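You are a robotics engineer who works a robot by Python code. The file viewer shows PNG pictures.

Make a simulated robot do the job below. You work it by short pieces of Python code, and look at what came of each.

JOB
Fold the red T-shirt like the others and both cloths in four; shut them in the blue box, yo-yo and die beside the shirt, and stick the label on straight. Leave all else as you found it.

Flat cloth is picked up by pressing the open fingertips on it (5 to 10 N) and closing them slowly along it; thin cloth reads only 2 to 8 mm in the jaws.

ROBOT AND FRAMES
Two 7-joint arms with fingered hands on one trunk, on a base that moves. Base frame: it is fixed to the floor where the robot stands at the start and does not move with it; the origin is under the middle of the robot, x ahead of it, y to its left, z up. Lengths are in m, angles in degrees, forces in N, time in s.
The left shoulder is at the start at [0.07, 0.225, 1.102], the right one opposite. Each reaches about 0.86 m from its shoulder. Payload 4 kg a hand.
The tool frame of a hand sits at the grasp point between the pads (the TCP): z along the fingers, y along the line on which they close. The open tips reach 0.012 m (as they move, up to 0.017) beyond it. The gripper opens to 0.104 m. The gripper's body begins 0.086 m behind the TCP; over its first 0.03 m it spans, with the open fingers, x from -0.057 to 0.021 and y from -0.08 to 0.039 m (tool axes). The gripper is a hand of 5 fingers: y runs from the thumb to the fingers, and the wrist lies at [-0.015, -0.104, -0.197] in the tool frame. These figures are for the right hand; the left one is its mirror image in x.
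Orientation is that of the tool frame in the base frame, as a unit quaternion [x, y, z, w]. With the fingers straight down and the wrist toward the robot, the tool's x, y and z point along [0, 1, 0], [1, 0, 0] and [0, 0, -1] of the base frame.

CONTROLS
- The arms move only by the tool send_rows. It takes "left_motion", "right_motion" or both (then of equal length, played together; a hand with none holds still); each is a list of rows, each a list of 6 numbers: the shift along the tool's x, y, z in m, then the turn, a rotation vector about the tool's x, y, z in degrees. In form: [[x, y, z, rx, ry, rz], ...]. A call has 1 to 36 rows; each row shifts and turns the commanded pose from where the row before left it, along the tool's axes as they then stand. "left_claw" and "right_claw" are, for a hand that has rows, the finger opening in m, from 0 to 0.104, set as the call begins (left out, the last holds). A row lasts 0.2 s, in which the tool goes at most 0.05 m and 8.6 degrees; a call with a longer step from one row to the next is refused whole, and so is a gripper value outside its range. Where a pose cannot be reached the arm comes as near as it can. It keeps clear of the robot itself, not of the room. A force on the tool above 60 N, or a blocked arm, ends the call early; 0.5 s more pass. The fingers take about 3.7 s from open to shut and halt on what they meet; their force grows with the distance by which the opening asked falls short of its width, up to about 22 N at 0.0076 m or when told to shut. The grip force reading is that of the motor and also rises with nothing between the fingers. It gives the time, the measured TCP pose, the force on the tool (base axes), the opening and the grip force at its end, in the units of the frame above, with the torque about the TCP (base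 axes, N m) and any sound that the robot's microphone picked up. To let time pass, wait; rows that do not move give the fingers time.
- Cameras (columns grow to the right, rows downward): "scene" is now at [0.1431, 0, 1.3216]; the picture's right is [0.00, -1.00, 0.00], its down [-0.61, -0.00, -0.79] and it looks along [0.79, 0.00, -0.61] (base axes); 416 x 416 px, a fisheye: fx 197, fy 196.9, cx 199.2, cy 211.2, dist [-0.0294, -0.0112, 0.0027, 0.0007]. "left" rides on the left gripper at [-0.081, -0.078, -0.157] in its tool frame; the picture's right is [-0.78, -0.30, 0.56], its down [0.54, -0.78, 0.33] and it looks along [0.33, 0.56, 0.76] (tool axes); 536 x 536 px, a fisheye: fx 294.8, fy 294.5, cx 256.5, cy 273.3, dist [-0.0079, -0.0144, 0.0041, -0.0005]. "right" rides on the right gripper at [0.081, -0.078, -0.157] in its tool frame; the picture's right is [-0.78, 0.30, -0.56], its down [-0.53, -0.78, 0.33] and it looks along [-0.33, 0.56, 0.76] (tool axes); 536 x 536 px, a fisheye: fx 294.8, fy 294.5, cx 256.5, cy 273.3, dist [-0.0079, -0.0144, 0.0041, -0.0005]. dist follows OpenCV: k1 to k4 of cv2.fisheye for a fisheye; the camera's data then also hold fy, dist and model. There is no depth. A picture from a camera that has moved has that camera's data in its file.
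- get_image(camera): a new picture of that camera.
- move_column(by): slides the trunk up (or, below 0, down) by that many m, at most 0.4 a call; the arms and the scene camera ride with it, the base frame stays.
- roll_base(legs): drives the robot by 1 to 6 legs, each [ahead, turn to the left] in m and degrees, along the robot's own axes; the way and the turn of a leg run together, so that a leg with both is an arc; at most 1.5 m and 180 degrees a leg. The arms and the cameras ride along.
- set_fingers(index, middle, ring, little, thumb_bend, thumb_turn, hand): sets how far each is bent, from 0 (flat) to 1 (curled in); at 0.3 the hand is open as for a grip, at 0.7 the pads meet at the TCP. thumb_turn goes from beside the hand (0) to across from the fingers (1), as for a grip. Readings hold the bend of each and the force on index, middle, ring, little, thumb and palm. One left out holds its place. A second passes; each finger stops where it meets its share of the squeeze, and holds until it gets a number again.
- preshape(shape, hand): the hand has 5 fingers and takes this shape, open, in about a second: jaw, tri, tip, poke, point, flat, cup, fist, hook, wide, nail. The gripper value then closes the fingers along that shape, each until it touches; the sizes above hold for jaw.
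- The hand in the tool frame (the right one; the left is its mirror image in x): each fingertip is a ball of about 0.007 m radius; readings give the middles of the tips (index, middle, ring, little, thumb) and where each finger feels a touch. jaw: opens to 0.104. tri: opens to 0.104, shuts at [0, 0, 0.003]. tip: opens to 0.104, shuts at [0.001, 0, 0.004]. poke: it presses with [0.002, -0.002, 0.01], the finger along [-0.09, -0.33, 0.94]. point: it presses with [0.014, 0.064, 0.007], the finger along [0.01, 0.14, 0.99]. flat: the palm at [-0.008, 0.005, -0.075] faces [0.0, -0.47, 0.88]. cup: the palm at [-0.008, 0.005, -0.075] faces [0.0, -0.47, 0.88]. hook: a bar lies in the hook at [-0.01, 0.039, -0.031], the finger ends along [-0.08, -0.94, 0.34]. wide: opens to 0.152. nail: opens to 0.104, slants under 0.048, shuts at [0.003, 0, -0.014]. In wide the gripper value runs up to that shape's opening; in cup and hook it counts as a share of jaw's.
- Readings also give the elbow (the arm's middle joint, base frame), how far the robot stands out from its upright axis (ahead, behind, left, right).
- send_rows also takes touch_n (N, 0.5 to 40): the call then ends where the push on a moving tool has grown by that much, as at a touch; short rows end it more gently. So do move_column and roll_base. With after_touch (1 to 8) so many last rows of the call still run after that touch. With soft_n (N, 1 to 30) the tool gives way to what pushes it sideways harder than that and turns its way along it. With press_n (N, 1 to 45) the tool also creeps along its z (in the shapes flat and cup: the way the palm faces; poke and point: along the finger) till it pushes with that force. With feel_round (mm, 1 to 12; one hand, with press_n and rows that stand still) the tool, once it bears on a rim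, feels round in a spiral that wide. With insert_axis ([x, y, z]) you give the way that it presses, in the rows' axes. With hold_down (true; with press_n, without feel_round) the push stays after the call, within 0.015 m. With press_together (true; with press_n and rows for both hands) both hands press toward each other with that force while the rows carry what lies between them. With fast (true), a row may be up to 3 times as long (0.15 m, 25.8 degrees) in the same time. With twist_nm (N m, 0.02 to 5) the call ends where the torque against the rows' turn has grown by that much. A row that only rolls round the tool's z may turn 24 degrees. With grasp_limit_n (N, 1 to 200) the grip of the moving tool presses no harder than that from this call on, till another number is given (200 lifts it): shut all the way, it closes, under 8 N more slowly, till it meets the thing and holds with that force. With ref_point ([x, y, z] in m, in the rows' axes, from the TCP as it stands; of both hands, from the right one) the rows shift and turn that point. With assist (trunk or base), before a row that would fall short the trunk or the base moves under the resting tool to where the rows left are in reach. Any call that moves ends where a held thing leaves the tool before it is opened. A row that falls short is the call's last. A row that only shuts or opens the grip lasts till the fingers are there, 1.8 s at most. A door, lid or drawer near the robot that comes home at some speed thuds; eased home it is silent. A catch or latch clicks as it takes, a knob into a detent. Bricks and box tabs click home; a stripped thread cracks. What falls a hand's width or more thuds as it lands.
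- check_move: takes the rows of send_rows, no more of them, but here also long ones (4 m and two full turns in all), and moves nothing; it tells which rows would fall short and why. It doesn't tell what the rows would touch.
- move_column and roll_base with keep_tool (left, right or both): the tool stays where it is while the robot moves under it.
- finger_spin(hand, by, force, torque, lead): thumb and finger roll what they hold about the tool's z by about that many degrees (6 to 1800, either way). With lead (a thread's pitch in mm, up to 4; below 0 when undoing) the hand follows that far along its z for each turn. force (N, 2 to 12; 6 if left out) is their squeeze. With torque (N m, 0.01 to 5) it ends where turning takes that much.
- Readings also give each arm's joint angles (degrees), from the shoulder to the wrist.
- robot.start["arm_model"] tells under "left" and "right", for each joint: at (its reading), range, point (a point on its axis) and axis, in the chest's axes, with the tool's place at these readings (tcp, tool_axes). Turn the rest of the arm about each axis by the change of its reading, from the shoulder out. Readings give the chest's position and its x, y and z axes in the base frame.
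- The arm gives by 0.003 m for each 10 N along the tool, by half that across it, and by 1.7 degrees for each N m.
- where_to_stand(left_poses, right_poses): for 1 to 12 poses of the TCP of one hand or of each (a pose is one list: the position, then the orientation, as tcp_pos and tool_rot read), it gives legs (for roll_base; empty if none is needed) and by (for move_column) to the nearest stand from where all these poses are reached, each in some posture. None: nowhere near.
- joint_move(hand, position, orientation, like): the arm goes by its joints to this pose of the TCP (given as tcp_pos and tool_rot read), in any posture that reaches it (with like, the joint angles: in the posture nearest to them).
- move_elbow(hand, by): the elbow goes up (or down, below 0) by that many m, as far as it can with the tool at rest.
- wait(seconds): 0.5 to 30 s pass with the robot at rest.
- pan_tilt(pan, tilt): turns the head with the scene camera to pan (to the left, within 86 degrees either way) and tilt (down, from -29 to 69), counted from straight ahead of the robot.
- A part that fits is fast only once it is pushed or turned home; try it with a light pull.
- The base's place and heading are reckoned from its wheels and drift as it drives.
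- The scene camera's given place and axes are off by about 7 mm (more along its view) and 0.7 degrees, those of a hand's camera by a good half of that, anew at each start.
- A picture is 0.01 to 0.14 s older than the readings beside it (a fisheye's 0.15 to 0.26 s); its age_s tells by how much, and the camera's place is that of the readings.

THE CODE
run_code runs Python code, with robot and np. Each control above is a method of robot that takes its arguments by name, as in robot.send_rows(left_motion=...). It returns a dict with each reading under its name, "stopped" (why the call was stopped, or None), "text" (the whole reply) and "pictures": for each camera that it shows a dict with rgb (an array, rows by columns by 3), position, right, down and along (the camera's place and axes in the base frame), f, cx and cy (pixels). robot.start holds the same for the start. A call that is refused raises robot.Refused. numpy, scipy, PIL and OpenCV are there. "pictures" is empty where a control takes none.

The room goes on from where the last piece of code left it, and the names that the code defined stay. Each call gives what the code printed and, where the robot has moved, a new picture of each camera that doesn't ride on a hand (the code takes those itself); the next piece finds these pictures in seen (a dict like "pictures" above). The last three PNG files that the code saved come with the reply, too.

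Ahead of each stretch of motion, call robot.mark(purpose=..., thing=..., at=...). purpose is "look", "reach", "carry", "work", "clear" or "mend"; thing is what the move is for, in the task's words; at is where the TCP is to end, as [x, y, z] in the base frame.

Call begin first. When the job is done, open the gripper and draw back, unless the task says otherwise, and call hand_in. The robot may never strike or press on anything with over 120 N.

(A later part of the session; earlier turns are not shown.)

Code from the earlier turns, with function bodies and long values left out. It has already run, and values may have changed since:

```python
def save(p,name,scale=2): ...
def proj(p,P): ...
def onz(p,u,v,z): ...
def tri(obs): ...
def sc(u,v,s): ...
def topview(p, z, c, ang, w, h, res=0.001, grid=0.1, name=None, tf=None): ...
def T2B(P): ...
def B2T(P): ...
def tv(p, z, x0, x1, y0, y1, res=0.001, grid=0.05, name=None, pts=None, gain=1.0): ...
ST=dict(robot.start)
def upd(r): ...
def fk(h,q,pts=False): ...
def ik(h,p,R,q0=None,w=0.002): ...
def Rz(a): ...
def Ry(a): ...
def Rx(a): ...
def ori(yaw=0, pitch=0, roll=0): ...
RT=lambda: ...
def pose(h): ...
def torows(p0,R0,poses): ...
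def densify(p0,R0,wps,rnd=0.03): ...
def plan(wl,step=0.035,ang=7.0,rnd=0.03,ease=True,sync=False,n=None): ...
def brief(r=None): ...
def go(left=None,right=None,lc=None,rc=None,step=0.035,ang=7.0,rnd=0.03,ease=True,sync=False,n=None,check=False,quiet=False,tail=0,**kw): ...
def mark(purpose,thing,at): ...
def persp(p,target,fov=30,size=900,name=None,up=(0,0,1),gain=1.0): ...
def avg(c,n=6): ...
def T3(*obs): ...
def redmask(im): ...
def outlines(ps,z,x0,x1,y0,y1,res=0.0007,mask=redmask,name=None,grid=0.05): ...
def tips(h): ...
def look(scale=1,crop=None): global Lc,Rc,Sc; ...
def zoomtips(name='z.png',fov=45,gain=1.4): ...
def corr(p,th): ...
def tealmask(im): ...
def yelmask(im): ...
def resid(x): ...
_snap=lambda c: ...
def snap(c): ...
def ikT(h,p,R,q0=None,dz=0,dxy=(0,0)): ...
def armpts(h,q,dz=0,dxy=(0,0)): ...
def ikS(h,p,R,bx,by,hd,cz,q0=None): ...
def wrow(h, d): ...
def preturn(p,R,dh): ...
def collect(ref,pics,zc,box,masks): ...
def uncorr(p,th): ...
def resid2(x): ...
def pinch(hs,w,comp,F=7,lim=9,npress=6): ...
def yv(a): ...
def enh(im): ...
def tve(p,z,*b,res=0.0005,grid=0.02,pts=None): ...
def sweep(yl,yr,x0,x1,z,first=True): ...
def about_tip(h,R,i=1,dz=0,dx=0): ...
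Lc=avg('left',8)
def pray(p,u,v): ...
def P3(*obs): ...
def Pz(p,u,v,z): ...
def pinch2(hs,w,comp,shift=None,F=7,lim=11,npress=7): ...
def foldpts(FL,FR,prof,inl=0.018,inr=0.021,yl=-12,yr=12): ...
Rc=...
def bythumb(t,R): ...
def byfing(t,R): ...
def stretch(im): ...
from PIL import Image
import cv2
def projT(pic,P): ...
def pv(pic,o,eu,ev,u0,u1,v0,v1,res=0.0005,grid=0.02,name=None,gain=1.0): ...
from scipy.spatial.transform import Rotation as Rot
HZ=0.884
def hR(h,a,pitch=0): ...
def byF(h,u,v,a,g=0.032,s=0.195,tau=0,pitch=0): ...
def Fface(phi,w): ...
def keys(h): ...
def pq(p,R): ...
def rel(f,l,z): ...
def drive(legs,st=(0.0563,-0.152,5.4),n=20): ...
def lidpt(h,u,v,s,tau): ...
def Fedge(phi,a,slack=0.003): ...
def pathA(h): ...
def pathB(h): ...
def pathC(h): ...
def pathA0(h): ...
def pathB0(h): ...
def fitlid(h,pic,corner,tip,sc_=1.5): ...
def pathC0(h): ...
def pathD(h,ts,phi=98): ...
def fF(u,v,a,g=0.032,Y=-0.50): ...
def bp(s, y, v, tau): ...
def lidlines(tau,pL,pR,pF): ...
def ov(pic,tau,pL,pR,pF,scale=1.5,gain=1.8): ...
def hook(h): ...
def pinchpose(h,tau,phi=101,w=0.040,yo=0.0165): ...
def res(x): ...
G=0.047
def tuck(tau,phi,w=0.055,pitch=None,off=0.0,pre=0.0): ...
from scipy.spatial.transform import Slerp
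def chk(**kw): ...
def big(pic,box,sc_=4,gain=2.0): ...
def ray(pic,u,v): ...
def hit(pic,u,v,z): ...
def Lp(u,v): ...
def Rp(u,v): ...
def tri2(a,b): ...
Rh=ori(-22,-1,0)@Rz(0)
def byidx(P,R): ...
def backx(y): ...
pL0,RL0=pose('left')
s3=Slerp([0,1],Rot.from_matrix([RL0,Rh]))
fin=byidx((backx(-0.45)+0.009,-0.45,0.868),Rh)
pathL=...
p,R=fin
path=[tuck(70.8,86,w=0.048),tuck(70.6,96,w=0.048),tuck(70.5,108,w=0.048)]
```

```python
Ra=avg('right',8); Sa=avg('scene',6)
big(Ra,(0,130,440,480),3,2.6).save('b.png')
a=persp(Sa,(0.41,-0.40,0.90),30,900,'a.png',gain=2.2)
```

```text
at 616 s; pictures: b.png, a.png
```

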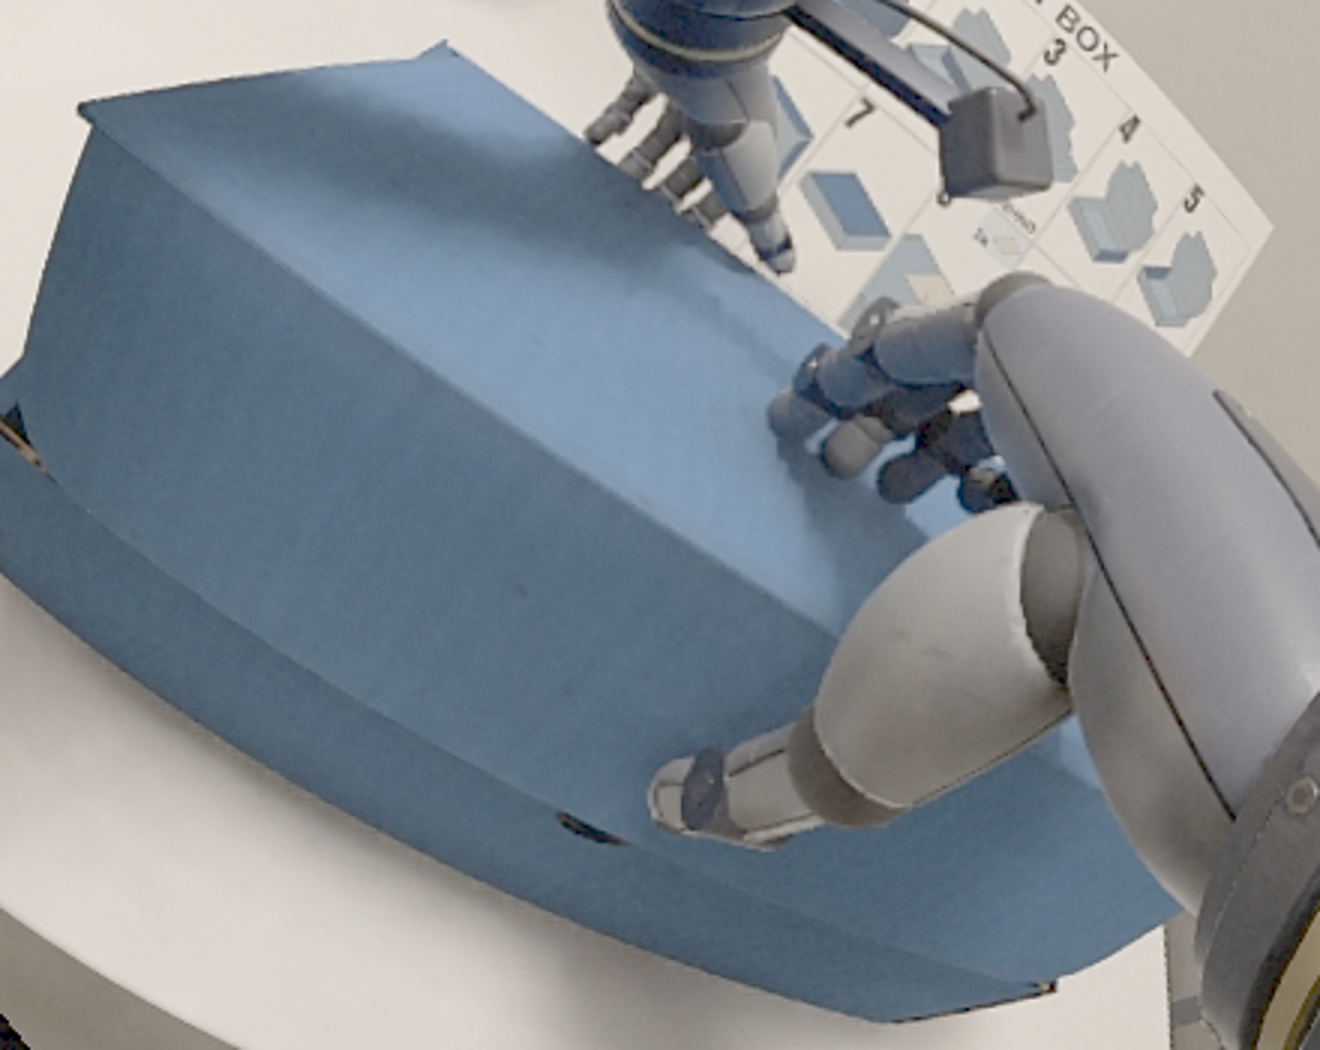

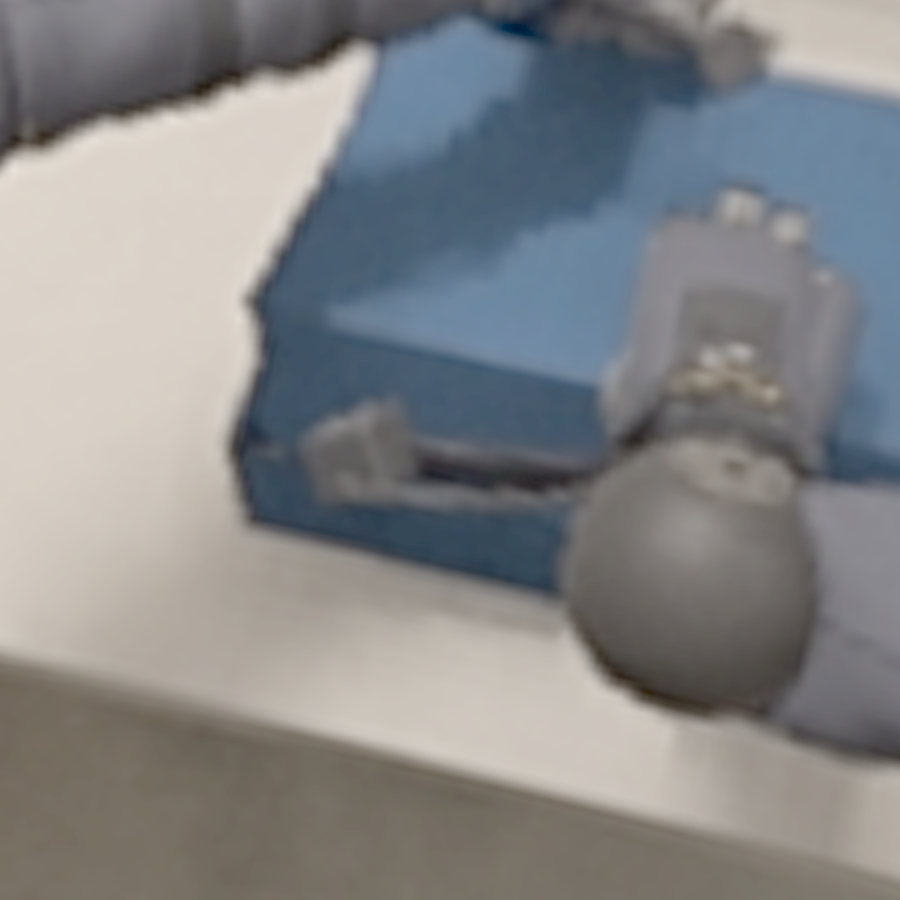

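```python
BOX={'o':np.array([0.6555,-0.492,HZ]),'yaw':-1.85}
q=tuck(70.5,115,w=0.0485); print(q[0],pose('right')[0])
r=go(right=[q],step=0.004,ang=3,tail=2)
print(tips('right'))
Ra=avg('right',6)
big(Ra,(0,130,440,480),3,2.6).save('b.png')
```

```text
[ 0.4484 -0.4839  0.9392] [ 0.4383 -0.4832  0.9407]
 > left_mean force: [6.24, 4.67, 0.89]
 > left_touch: [[-0.0109, 0.0287, -0.013], -, -, -, -]
 > right_mean force: [-6.68, -6.15, 3.55]
 > right_touch: [[0.006, 0.044, 0.0092], [-0.0116, 0.0429, 0.0091], -, -, [0.0007, -0.0416, 0.0047]]
 > right joints allow a turn about the tool's z of: [60.0, -90.0]
l [ 0.6375 -0.4285  0.8543] z [-0.01  0.01 -1.  ] y [ 0.93 -0.37 -0.02] F [ 7.9 -1.1  0.5] w 0.04 gf 0.0 ff [5.8, 0.0, 0.1, 0.0, 0.0, 0.0] q [ 61  12 -82  50  50 -39  27]
r [ 0.4478 -0.4843  0.9393] z [ 0.29  0.   -0.96] y [ 0.96 -0.    0.29] F [-9.   0.2  3.7] w 0.0824 gf 0.1 ff [0.6, 0.4, 0.1, 0.0, 6.3, 0.0] q [ 48  21 -86 110  -4 -88  86]
t 617.7 chest [-0.047  -0.482   1.3094] hd 0.0
[[ 0.4942 -0.4781  0.9488]
 [ 0.4934 -0.496   0.9486]
 [ 0.4924 -0.512   0.9532]
 [ 0.4884 -0.5273  0.9665]
 [ 0.4042 -0.4846  0.922 ]]
at 618 s; pictures: scene, b.png
```

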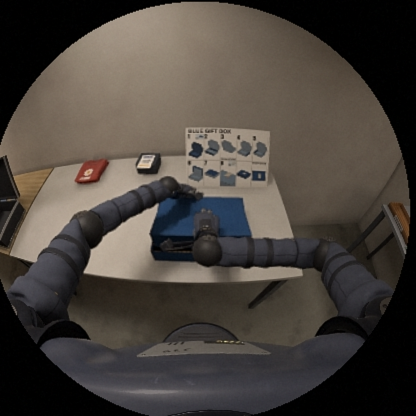

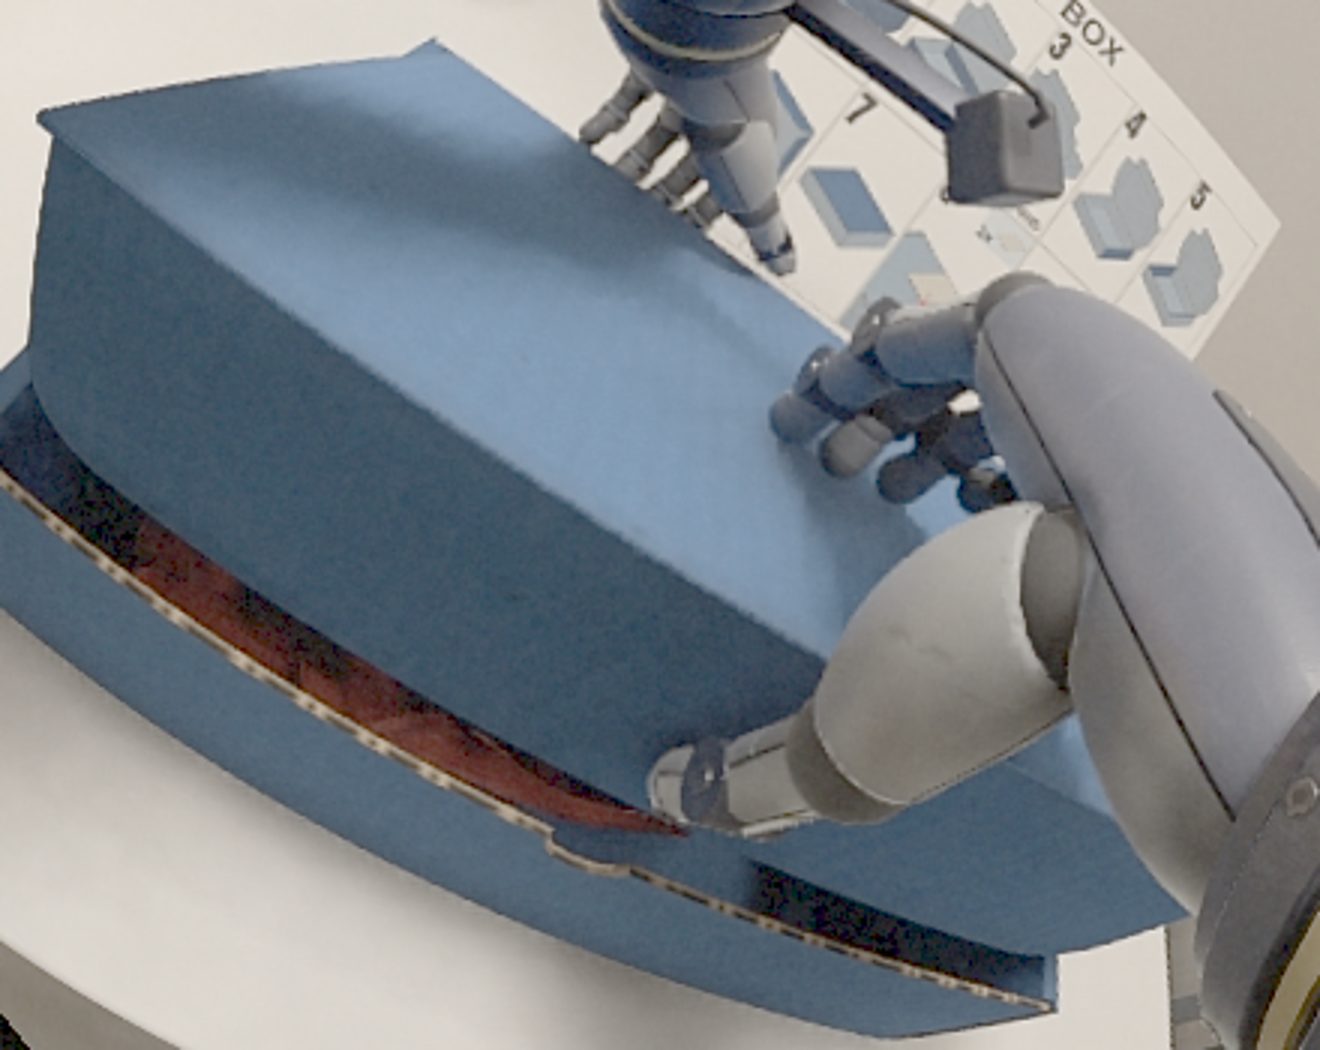

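```python
mark('work','blue box lid',tuple(tuck(77,111,w=0.0485)[0]))
path=[tuck(73.5,113,w=0.0485,pre=0.001),tuck(77,111,w=0.0485,pre=0.001)]
r=go(right=path,step=0.006,ang=3,rnd=0.003,tail=1)
print(tips('right'))
Ra=avg('right',6)
big(Ra,(0,130,440,480),3,2.6).save('b.png')
```

```text
> left_touch: [[-0.0101, 0.0279, -0.0125], -, -, -, -]
 > right_touch: [[0.0061, 0.0423, 0.0091], -, -, -, [0.0001, -0.0422, 0.0037]]
 > right joints allow a turn about the tool's z of: [70.0, -110.0]
l [ 0.6373 -0.4283  0.8541] z [-0.01  0.01 -1.  ] y [ 0.93 -0.37 -0.02] F [ 6.2  0.  -0.5] w 0.04 gf 0.1 ff [4.8, 0.1, 0.1, 0.0, 0.0, 0.0] q [ 61  12 -82  50  50 -39  27]
r [ 0.4418 -0.4836  0.9159] z [ 0.4  -0.   -0.92] y [0.92 0.   0.4 ] F [-5.7  0.3  4.4] w 0.0792 gf 0.0 ff [1.2, 0.4, 0.0, 0.0, 4.4, 0.0] q [ 45  21 -92 108 -16 -87  92]
t 619.8 chest [-0.047  -0.4819  1.3099] hd 0.0
[[ 0.4867 -0.4772  0.9305]
 [ 0.4864 -0.4943  0.9317]
 [ 0.4845 -0.5111  0.9348]
 [ 0.4791 -0.5263  0.9477]
 [ 0.3985 -0.4838  0.8941]]
at 620 s; pictures: scene, b.png
```

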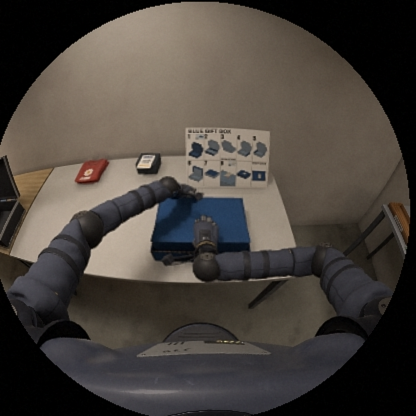

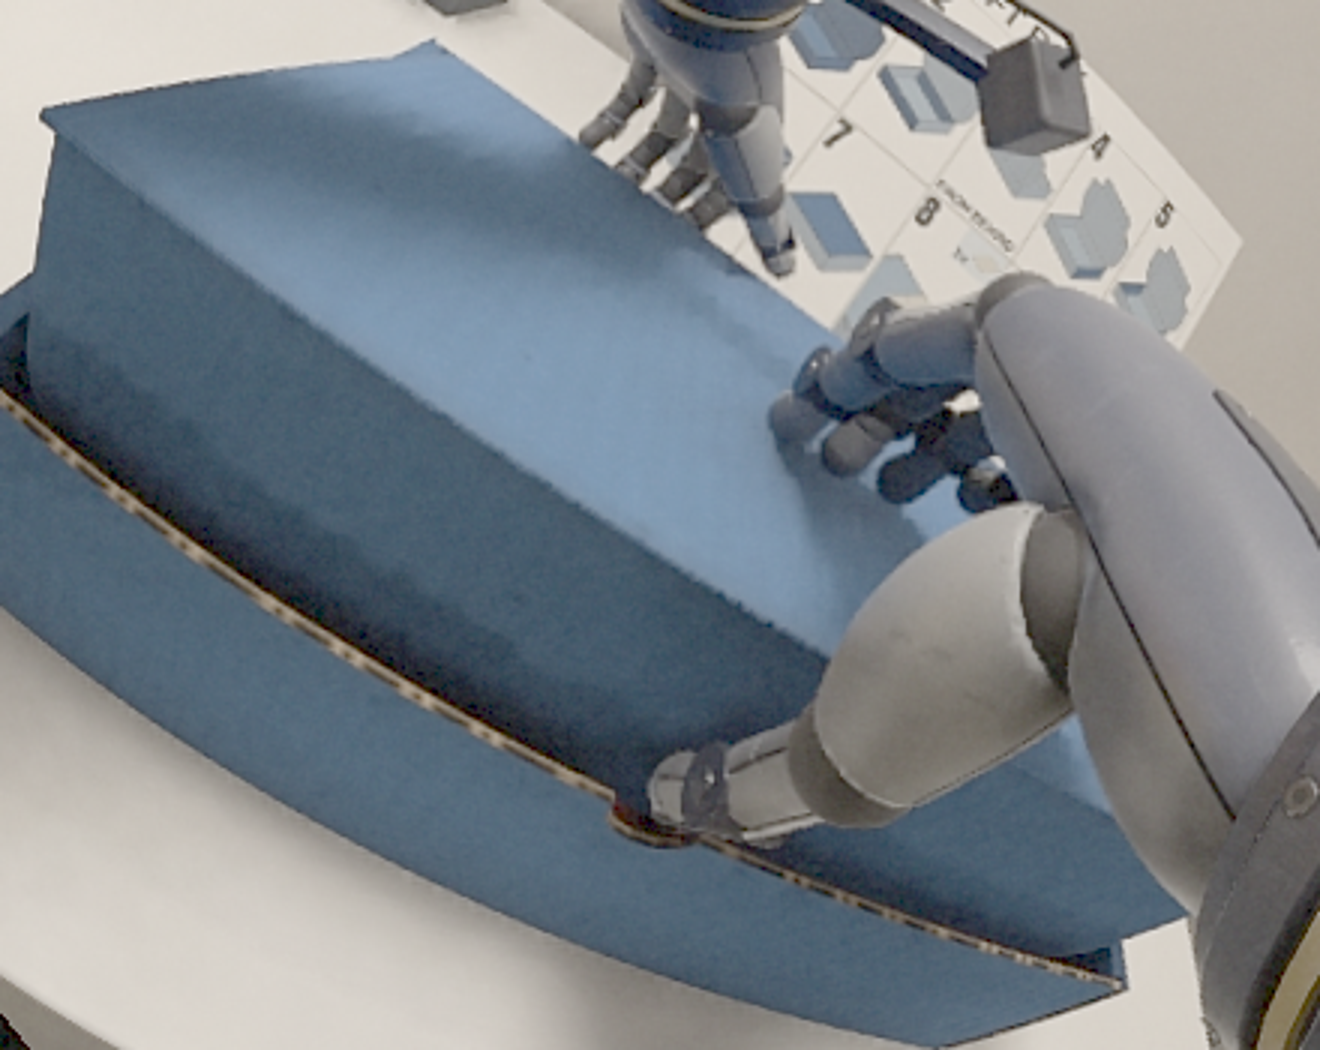

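```python
def byfin(x,z,pitch,y=-0.483,g=G):
    R=ori(0,pitch); return (np.array([x,y,z])-R@np.array([0,g,0.004]),R)
mark('work','blue box lid',tuple(byfin(0.452,0.892,5)[0]))
r=go(right=[byfin(0.468,0.931,20),byfin(0.459,0.913,13),byfin(0.453,0.899,7)],step=0.006,ang=3,rnd=0.004)
print(tips('right'))
r=go(right=[byfin(0.452,0.888,6)],step=0.002,touch_n=6,ease=False)
print(r['stopped'],r['text'][-400:]); print(tips('right'))
look()
```

```text
> right_touch: [-, [-0.0091, 0.0474, 0.0123], -, -, -]
 > right joints allow a turn about the tool's z of: [50.0, -80.0]
l [ 0.636  -0.4284  0.8536] z [-0.01  0.01 -1.  ] y [ 0.93 -0.37 -0.01] F [ 0.9 -0.5  1.4] w 0.0397 gf 0.0 ff [0.0, 0.0, 0.0, 0.0, 0.1, 0.0] q [ 61  13 -82  51  50 -39  28]
r [ 0.4076 -0.4828  0.8976] z [ 0.13 -0.   -0.99] y [ 0.99 -0.    0.13] F [-0.6  0.4  5.5] w 0.0777 gf 0.0 ff [0.0, 3.1, 0.0, 0.0, 0.0, 0.0] q [ 45  21 -86 110   2 -89  86]
t 622.1 chest [-0.047  -0.4819  1.3091] hd 0.0
[[ 0.4536 -0.4766  0.8997]
 [ 0.4551 -0.4943  0.9001]
 [ 0.4539 -0.5104  0.9041]
 [ 0.4521 -0.5257  0.9179]
 [ 0.3601 -0.4829  0.8885]]
 > right_touch: [-, [-0.0103, 0.0487, 0.0123], -, -, -]
 > right joints allow a turn about the tool's z of: [50.0, -80.0]
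l [ 0.6358 -0.4284  0.8539] z [-0.01  0.01 -1.  ] y [ 0.93 -0.37 -0.01] F [ 0.9 -0.4  1.4] w 0.0397 gf 0.0 ff [0.0, 0.1, 0.1, 0.0, 0.0, 0.0] q [ 61  13 -82  51  50 -39  28]
r [ 0.4046 -0.4825  0.8885] z [ 0.11  0.   -0.99] y [ 0.99 -0.    0.11] F [1.2 1.2 6.7] w 0.078 gf 0.0 ff [0.1, 5.7, 0.0, 0.1, 0.1, 0.1] q [ 44  21 -86 108   2 -88  87]
t 623.7 chest [-0.0475 -0.4819  1.3091] hd 0.0
None , -87.5, 86.6]
right_elbow: [0.734, -0.412, 1.083]
right joints allow a turn about the tool's z of: [50.0, -80.0]
trunk travel left (down, up): [-0.804, 0.136]
robot x, y, heading: [0.3034, -0.3776, 44.0]
stands out: [0.76, 0.27, 0.35, 0.38]
chest position: [0.3006, -0.3796, 1.3091]
chest axes: [[0.7202, 0.6938, 0.0003], [-0.6938, 0.7202, 0.0], [-0.0002, -0.0002, 1.0]]
head pan, tilt: [-0.1, 52.1]
[[ 0.4506 -0.4763  0.8897]
 [ 0.4525 -0.4933  0.8899]
 [ 0.4509 -0.5102  0.8939]
 [ 0.4495 -0.5255  0.9076]
 [ 0.3569 -0.4825  0.8803]]
at 624 s; pictures: scene, h.png
```

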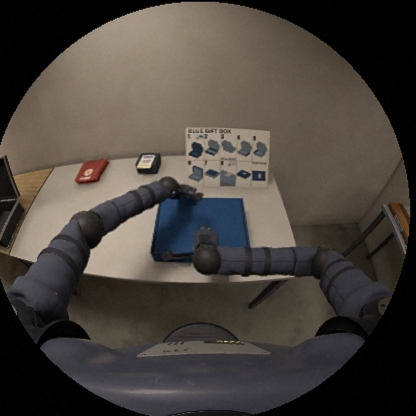

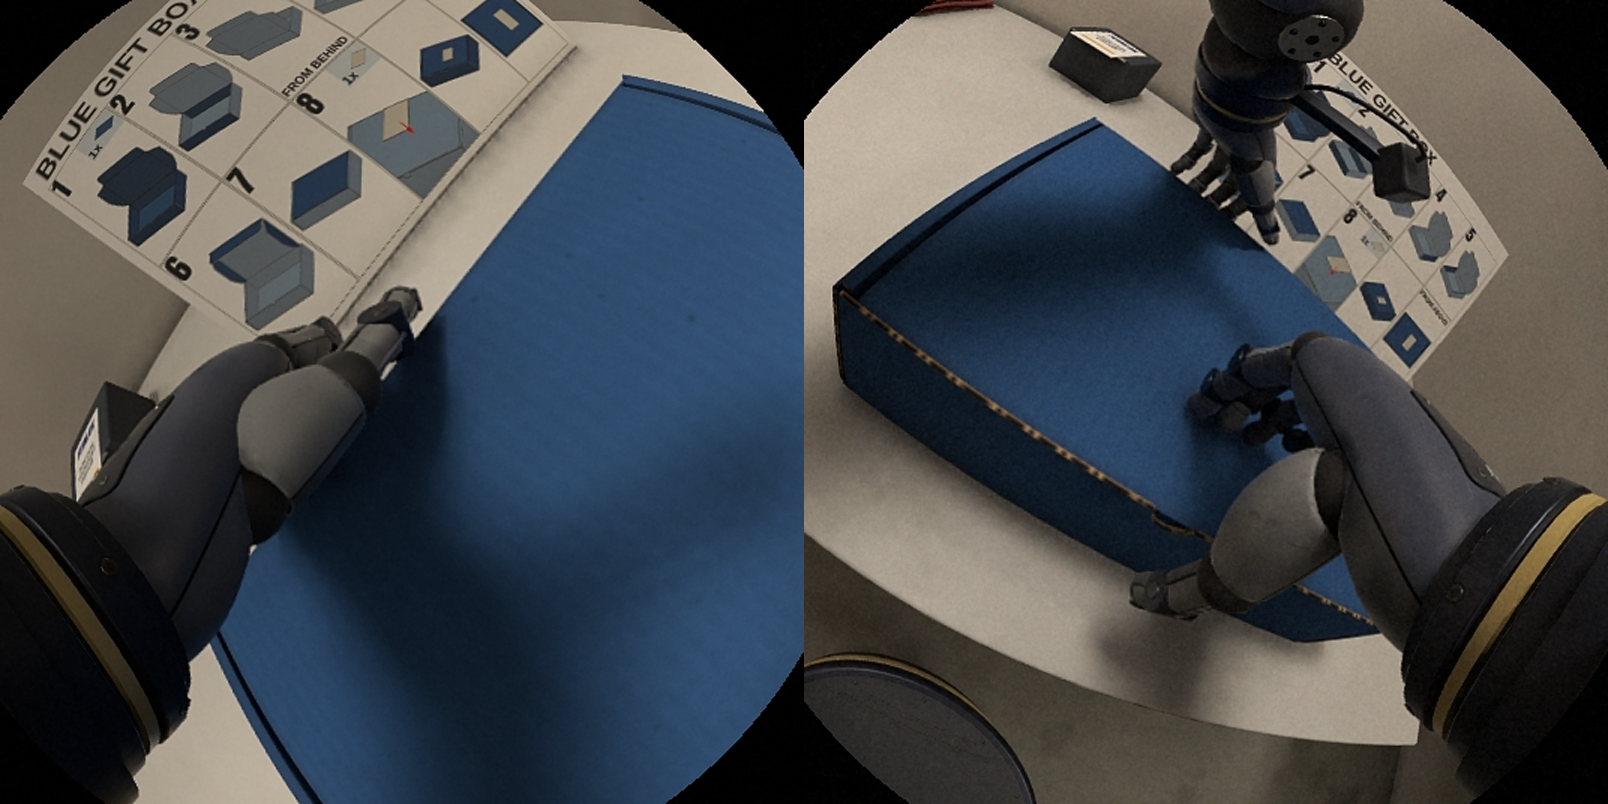

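```python
La=avg('left',10); Ra=avg('right',10); Sa=avg('scene',8)
o,d=ray(La,440/1.5,75/1.5)
a=persp(La,o+d*0.45,42,1100,'a.png',gain=1.5)
o,d=ray(Ra,(1380-804)/1.5,305/1.5)
b=persp(Ra,o+d*0.6,26,1000,'b.png',gain=1.6)
```

```text
at 624 s; pictures: a.png, b.png
```

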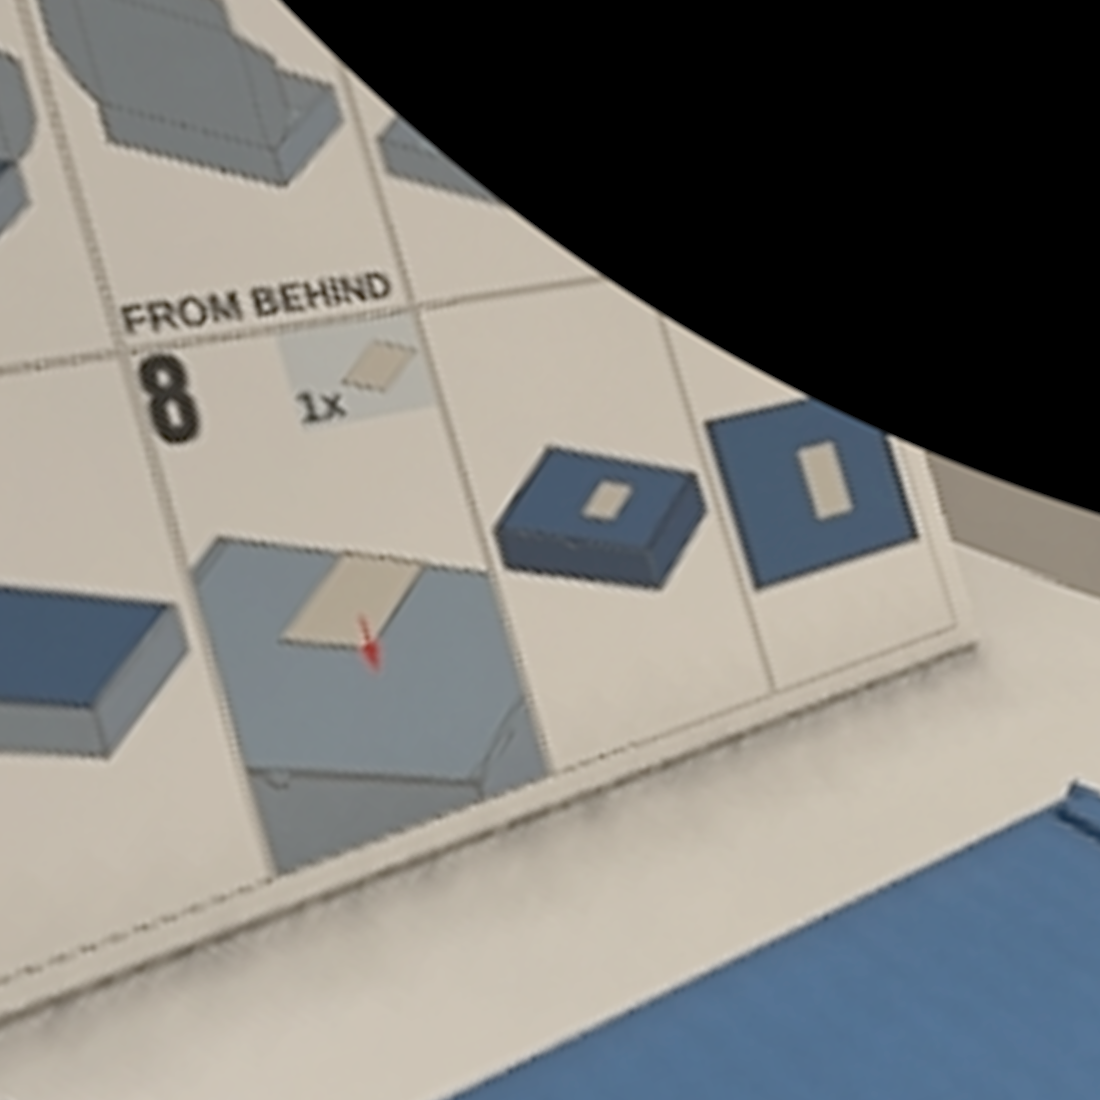

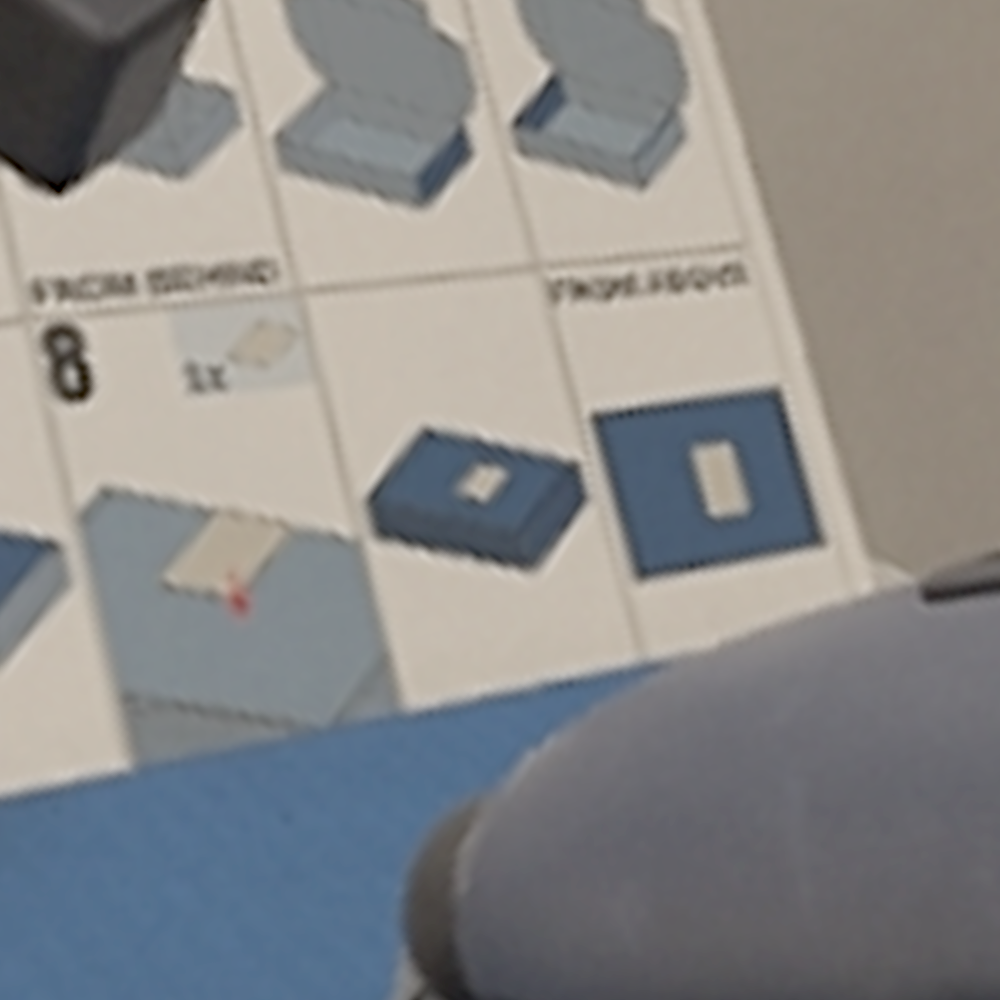

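```python
for B_,L_ in (([(593,413),(780,388),(823,543),(637,580)],[(691,445),(730,440),(750,513),(711,520)]),([(435,522),(768,510),(795,752),(452,772)],[(590,581),(665,578),(675,688),(599,691)])):
    H=cv2.getPerspectiveTransform(np.float32(B_),np.float32([(-0.18,0.1325),(0.18,0.1325),(0.18,-0.1325),(-0.18,-0.1325)]))
    q=cv2.perspectiveTransform(np.float32([L_]),H)[0]; print(q.round(4).tolist(),q.mean(0))
l1=persp(Ra,(0.95,-0.195,0.86),16,800,None,gain=1.5)
l2=persp(Sa,(0.95,-0.195,0.86),14,800,None,gain=1.5)
Image.fromarray(np.hstack([np.clip(x['rgb'],0,255).astype(np.uint8) for x in (l1,l2)])).save('a.png')
l3=persp(La,(0.95,-0.195,0.86),22,800,'b.png',gain=1.5)
```

```text
[[-0.020400000736117363, 0.06040000170469284], [0.054999999701976776, 0.05900000035762787], [0.05510000139474869, -0.06270000338554382], [-0.020800000056624413, -0.06260000169277191]] [ 0.0172 -0.0014]
[[-0.021199999377131462, 0.06159999966621399], [0.05950000137090683, 0.061500001698732376], [0.058800000697374344, -0.05770000070333481], [-0.021900000050663948, -0.056699998676776886]] [0.0188 0.0022]
at 624 s; pictures: a.png, b.png
```

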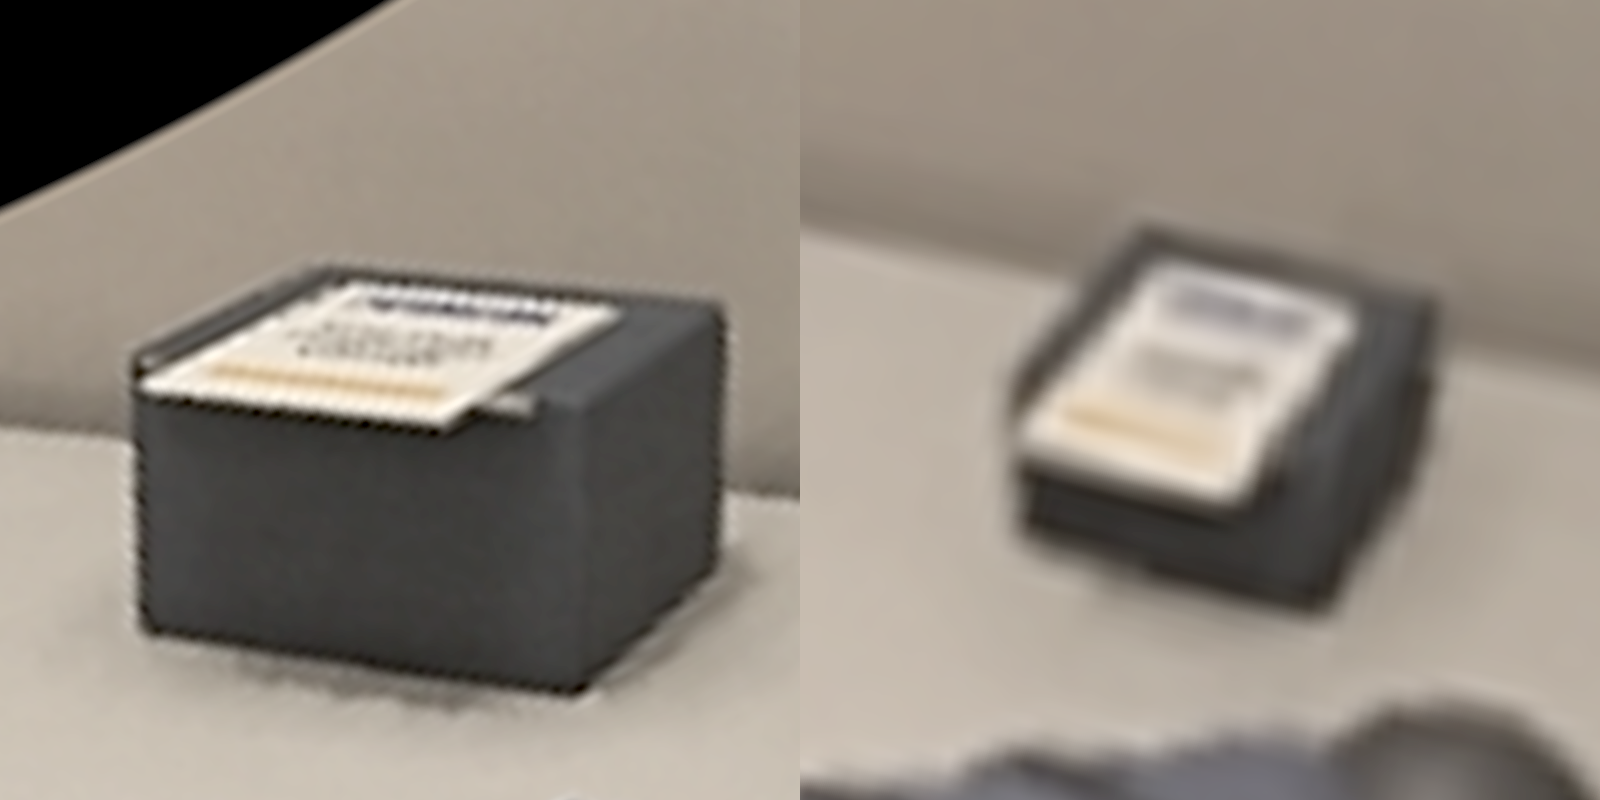

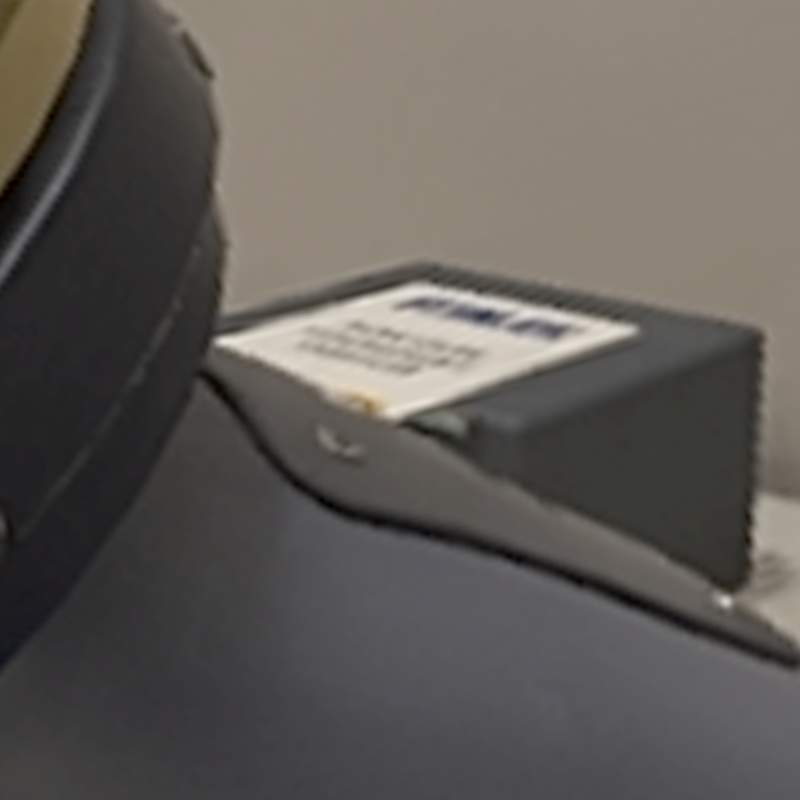

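```python
print('FL',P3((l1,140,385),(l2,220,445)))
print('FR',P3((l1,452,428),(l2,440,503)))
print('BR',P3((l1,622,310),(l2,555,305),(l3,640,330)))
print('BL',P3((l1,350,283),(l2,355,262),(l3,420,283)))
print('bottom',Pz(l1,143,632,0.801),Pz(l1,585,693,0.801),Pz(l1,720,570,0.801))
print('topBR',P3((l1,725,305),(l3,765,330),(l2,640,295)))
for z in (0.865,0.87,0.875): print(z,[Pz(l1,u,v,z).round(3).tolist() for u,v in ((140,385),(452,428),(622,310),(350,283),(580,405))])
```

```text
FL (array([ 0.8847, -0.1543,  0.8767]), [0.0003, 0.0003])
FR (array([ 0.8804, -0.2301,  0.874 ]), [0.0011, 0.0011])
BR (array([ 1.0024, -0.2361,  0.8737]), [0.0019, 0.0015, 0.0009])
BL (array([ 1.0085, -0.1611,  0.8742]), [0.0014, 0.0022, 0.0008])
bottom [ 0.9277 -0.1349  0.801 ] [ 0.9194 -0.2502  0.801 ] [ 1.0198 -0.2622  0.801 ]
topBR (array([ 1.0216, -0.2612,  0.8724]), [0.0004, 0.0011, 0.001])
0.865 [[0.926, -0.136, 0.865], [0.912, -0.22, 0.865], [1.041, -0.229, 0.865], [1.051, -0.148, 0.865], [0.94, -0.243, 0.865]]
0.87 [[0.909, -0.144, 0.87], [0.894, -0.225, 0.87], [1.02, -0.234, 0.87], [1.029, -0.156, 0.87], [0.922, -0.247, 0.87]]
0.875 [[0.891, -0.151, 0.875], [0.877, -0.23, 0.875], [0.998, -0.239, 0.875], [1.008, -0.163, 0.875], [0.904, -0.252, 0.875]]
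at 624 s; pictures: none, as the robot has not moved
```

```python
pL0,RL0=pose('left'); pR0,RR0=pose('right')
Rk=ori(-3.5,62)
s4=Slerp([0,1],Rot.from_matrix([RL0,Rk]))
pathL=[(pL0+np.array([0.012,0.004,0.045]),RL0),((0.625,-0.29,0.965),s4(0.4).as_matrix()),((0.605,-0.19,0.925),Rk)]
pathR=[(pR0+np.array([0,0,0.045]),RR0),((0.43,-0.62,0.975),ori(30,8))]
c=chk(left=pathL,right=pathR,step=0.025,ang=7,rnd=0.02); print(c)
if 'every row' in c:
    mark('clear','blue box',(0.605,-0.19,0.925))
    r=go(left=pathL,right=pathR,step=0.025,ang=7,rnd=0.02,rc=0.03)
    r=robot.preshape(shape='tri',hand='left'); upd(r)
    look()
    print(B2T(ST['left_elbow']),B2T(ST['right_elbow']))
```

```text
every row is in reach
 > left joints allow a turn about the tool's z of: [280.0, -10.0]
 > right joints allow a turn about the tool's z of: [120.0, -30.0]
l [ 0.6055 -0.1902  0.924 ] z [ 0.88 -0.05 -0.47] y [ 0.47 -0.03  0.88] F [-2.3 -2.7 -0.9] w 0.0397 gf 0.0 ff [0.0, 0.1, 0.1, 0.0, 0.0, 0.1] q [ 10  -3  22  74 -62  29  55]
r [ 0.4304 -0.6211  0.9714] z [ 0.11  0.07 -0.99] y [0.86 0.49 0.13] F [-1.3  0.   1.4] w 0.0284 gf 0.0 ff [0.0, 0.1, 0.1, 0.0, 0.2, 0.1] q [ 58  57 -84 123  30 -49  52]
t 627.7 chest [-0.047  -0.4822  1.3096] hd 0.0
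[ 0.0973 -0.2649  0.988 ] [ 0.1895 -0.9726  1.206 ]
at 629 s; pictures: scene, h.png
```

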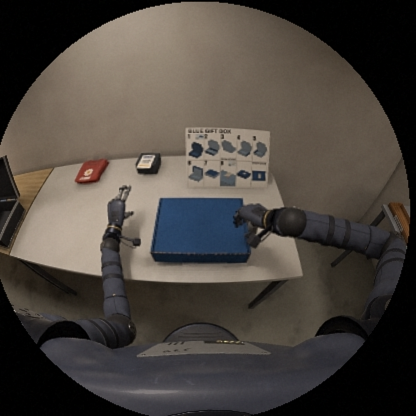

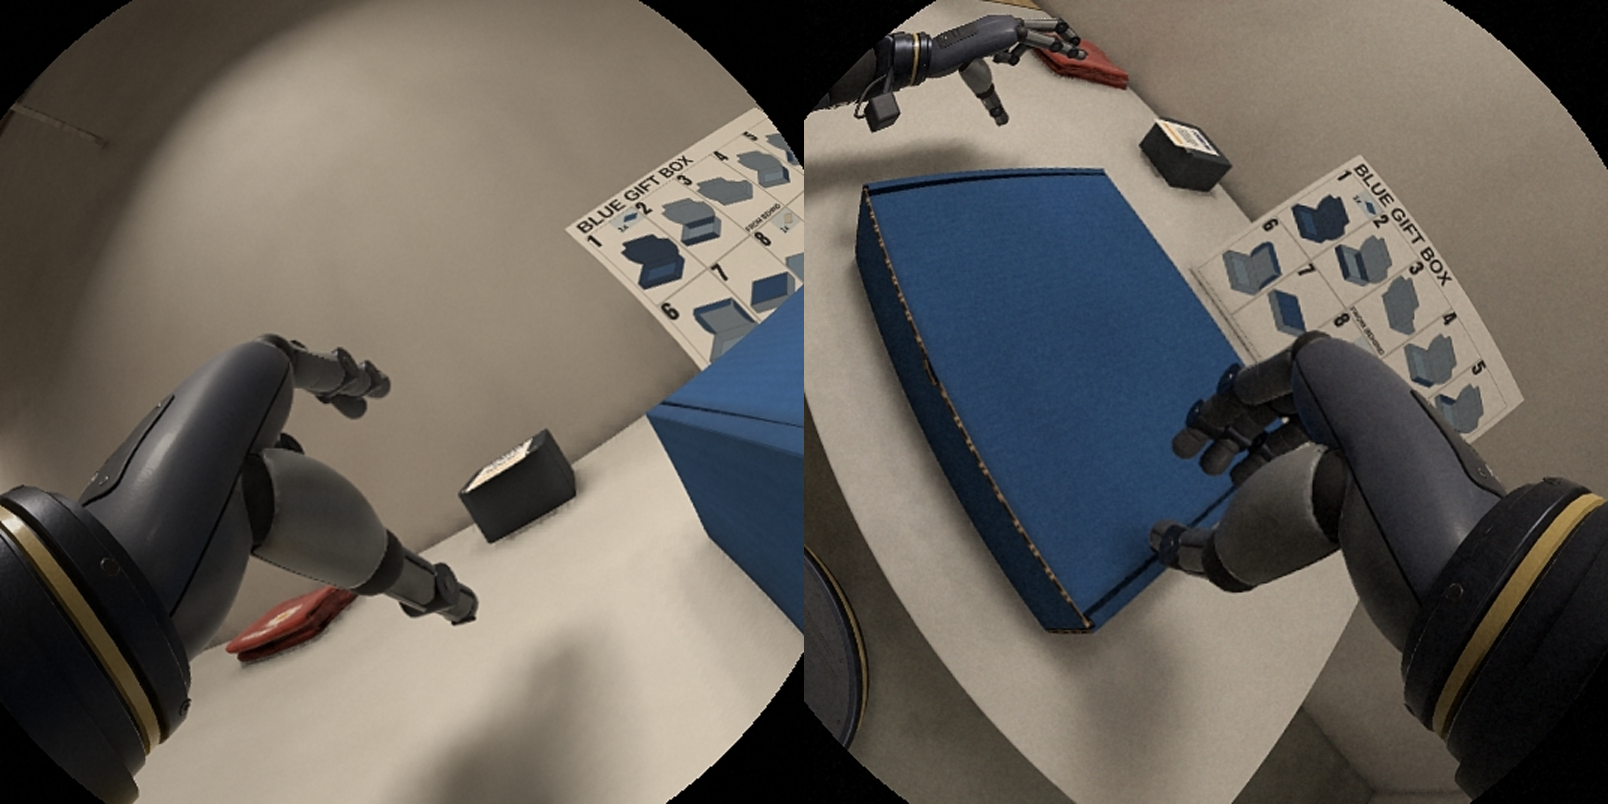

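```python
mark('reach','label',(0.897,-0.192,0.875))
r=robot.roll_base(legs=[[0.21,0]]); upd(r); print(r['stopped']); brief(r)
La=avg('left',6); Ra=avg('right',6); Sa=avg('scene',6)
look()
l1=persp(La,(0.93,-0.195,0.865),40,800,None,gain=1.5)
l2=persp(Ra,(0.95,-0.195,0.865),18,800,None,gain=1.5)
Image.fromarray(np.hstack([np.clip(x['rgb'],0,255).astype(np.uint8) for x in (l1,l2)])).save('a.png')
pv(Sa,(0,0,0.8735),(0,1,0),(1,0,0),-0.11,-0.29,0.85,1.05,0.0003,0.02,'b.png',1.3)
```

```text
None
l [ 0.821  -0.1927  0.9237] z [ 0.88 -0.06 -0.47] y [ 0.47 -0.03  0.88] F [-3.  -1.5  1. ] w 0.0986 gf 0.0 ff [0.1, 0.0, 0.1, 0.1, 0.0, 0.1] q [ 10  -3  22  74 -62  29  56]
r [ 0.6437 -0.6227  0.9708] z [ 0.11  0.07 -0.99] y [0.86 0.49 0.13] F [-1.6 -0.5  0.9] w 0.0284 gf 0.1 ff [0.0, 0.0, 0.0, 0.0, 0.0, 0.0] q [ 58  57 -84 123  30 -49  52]
t 630.9 chest [ 0.1674 -0.4819  1.3096] hd 0.1
at 631 s; pictures: scene, h.png, a.png, b.png
```

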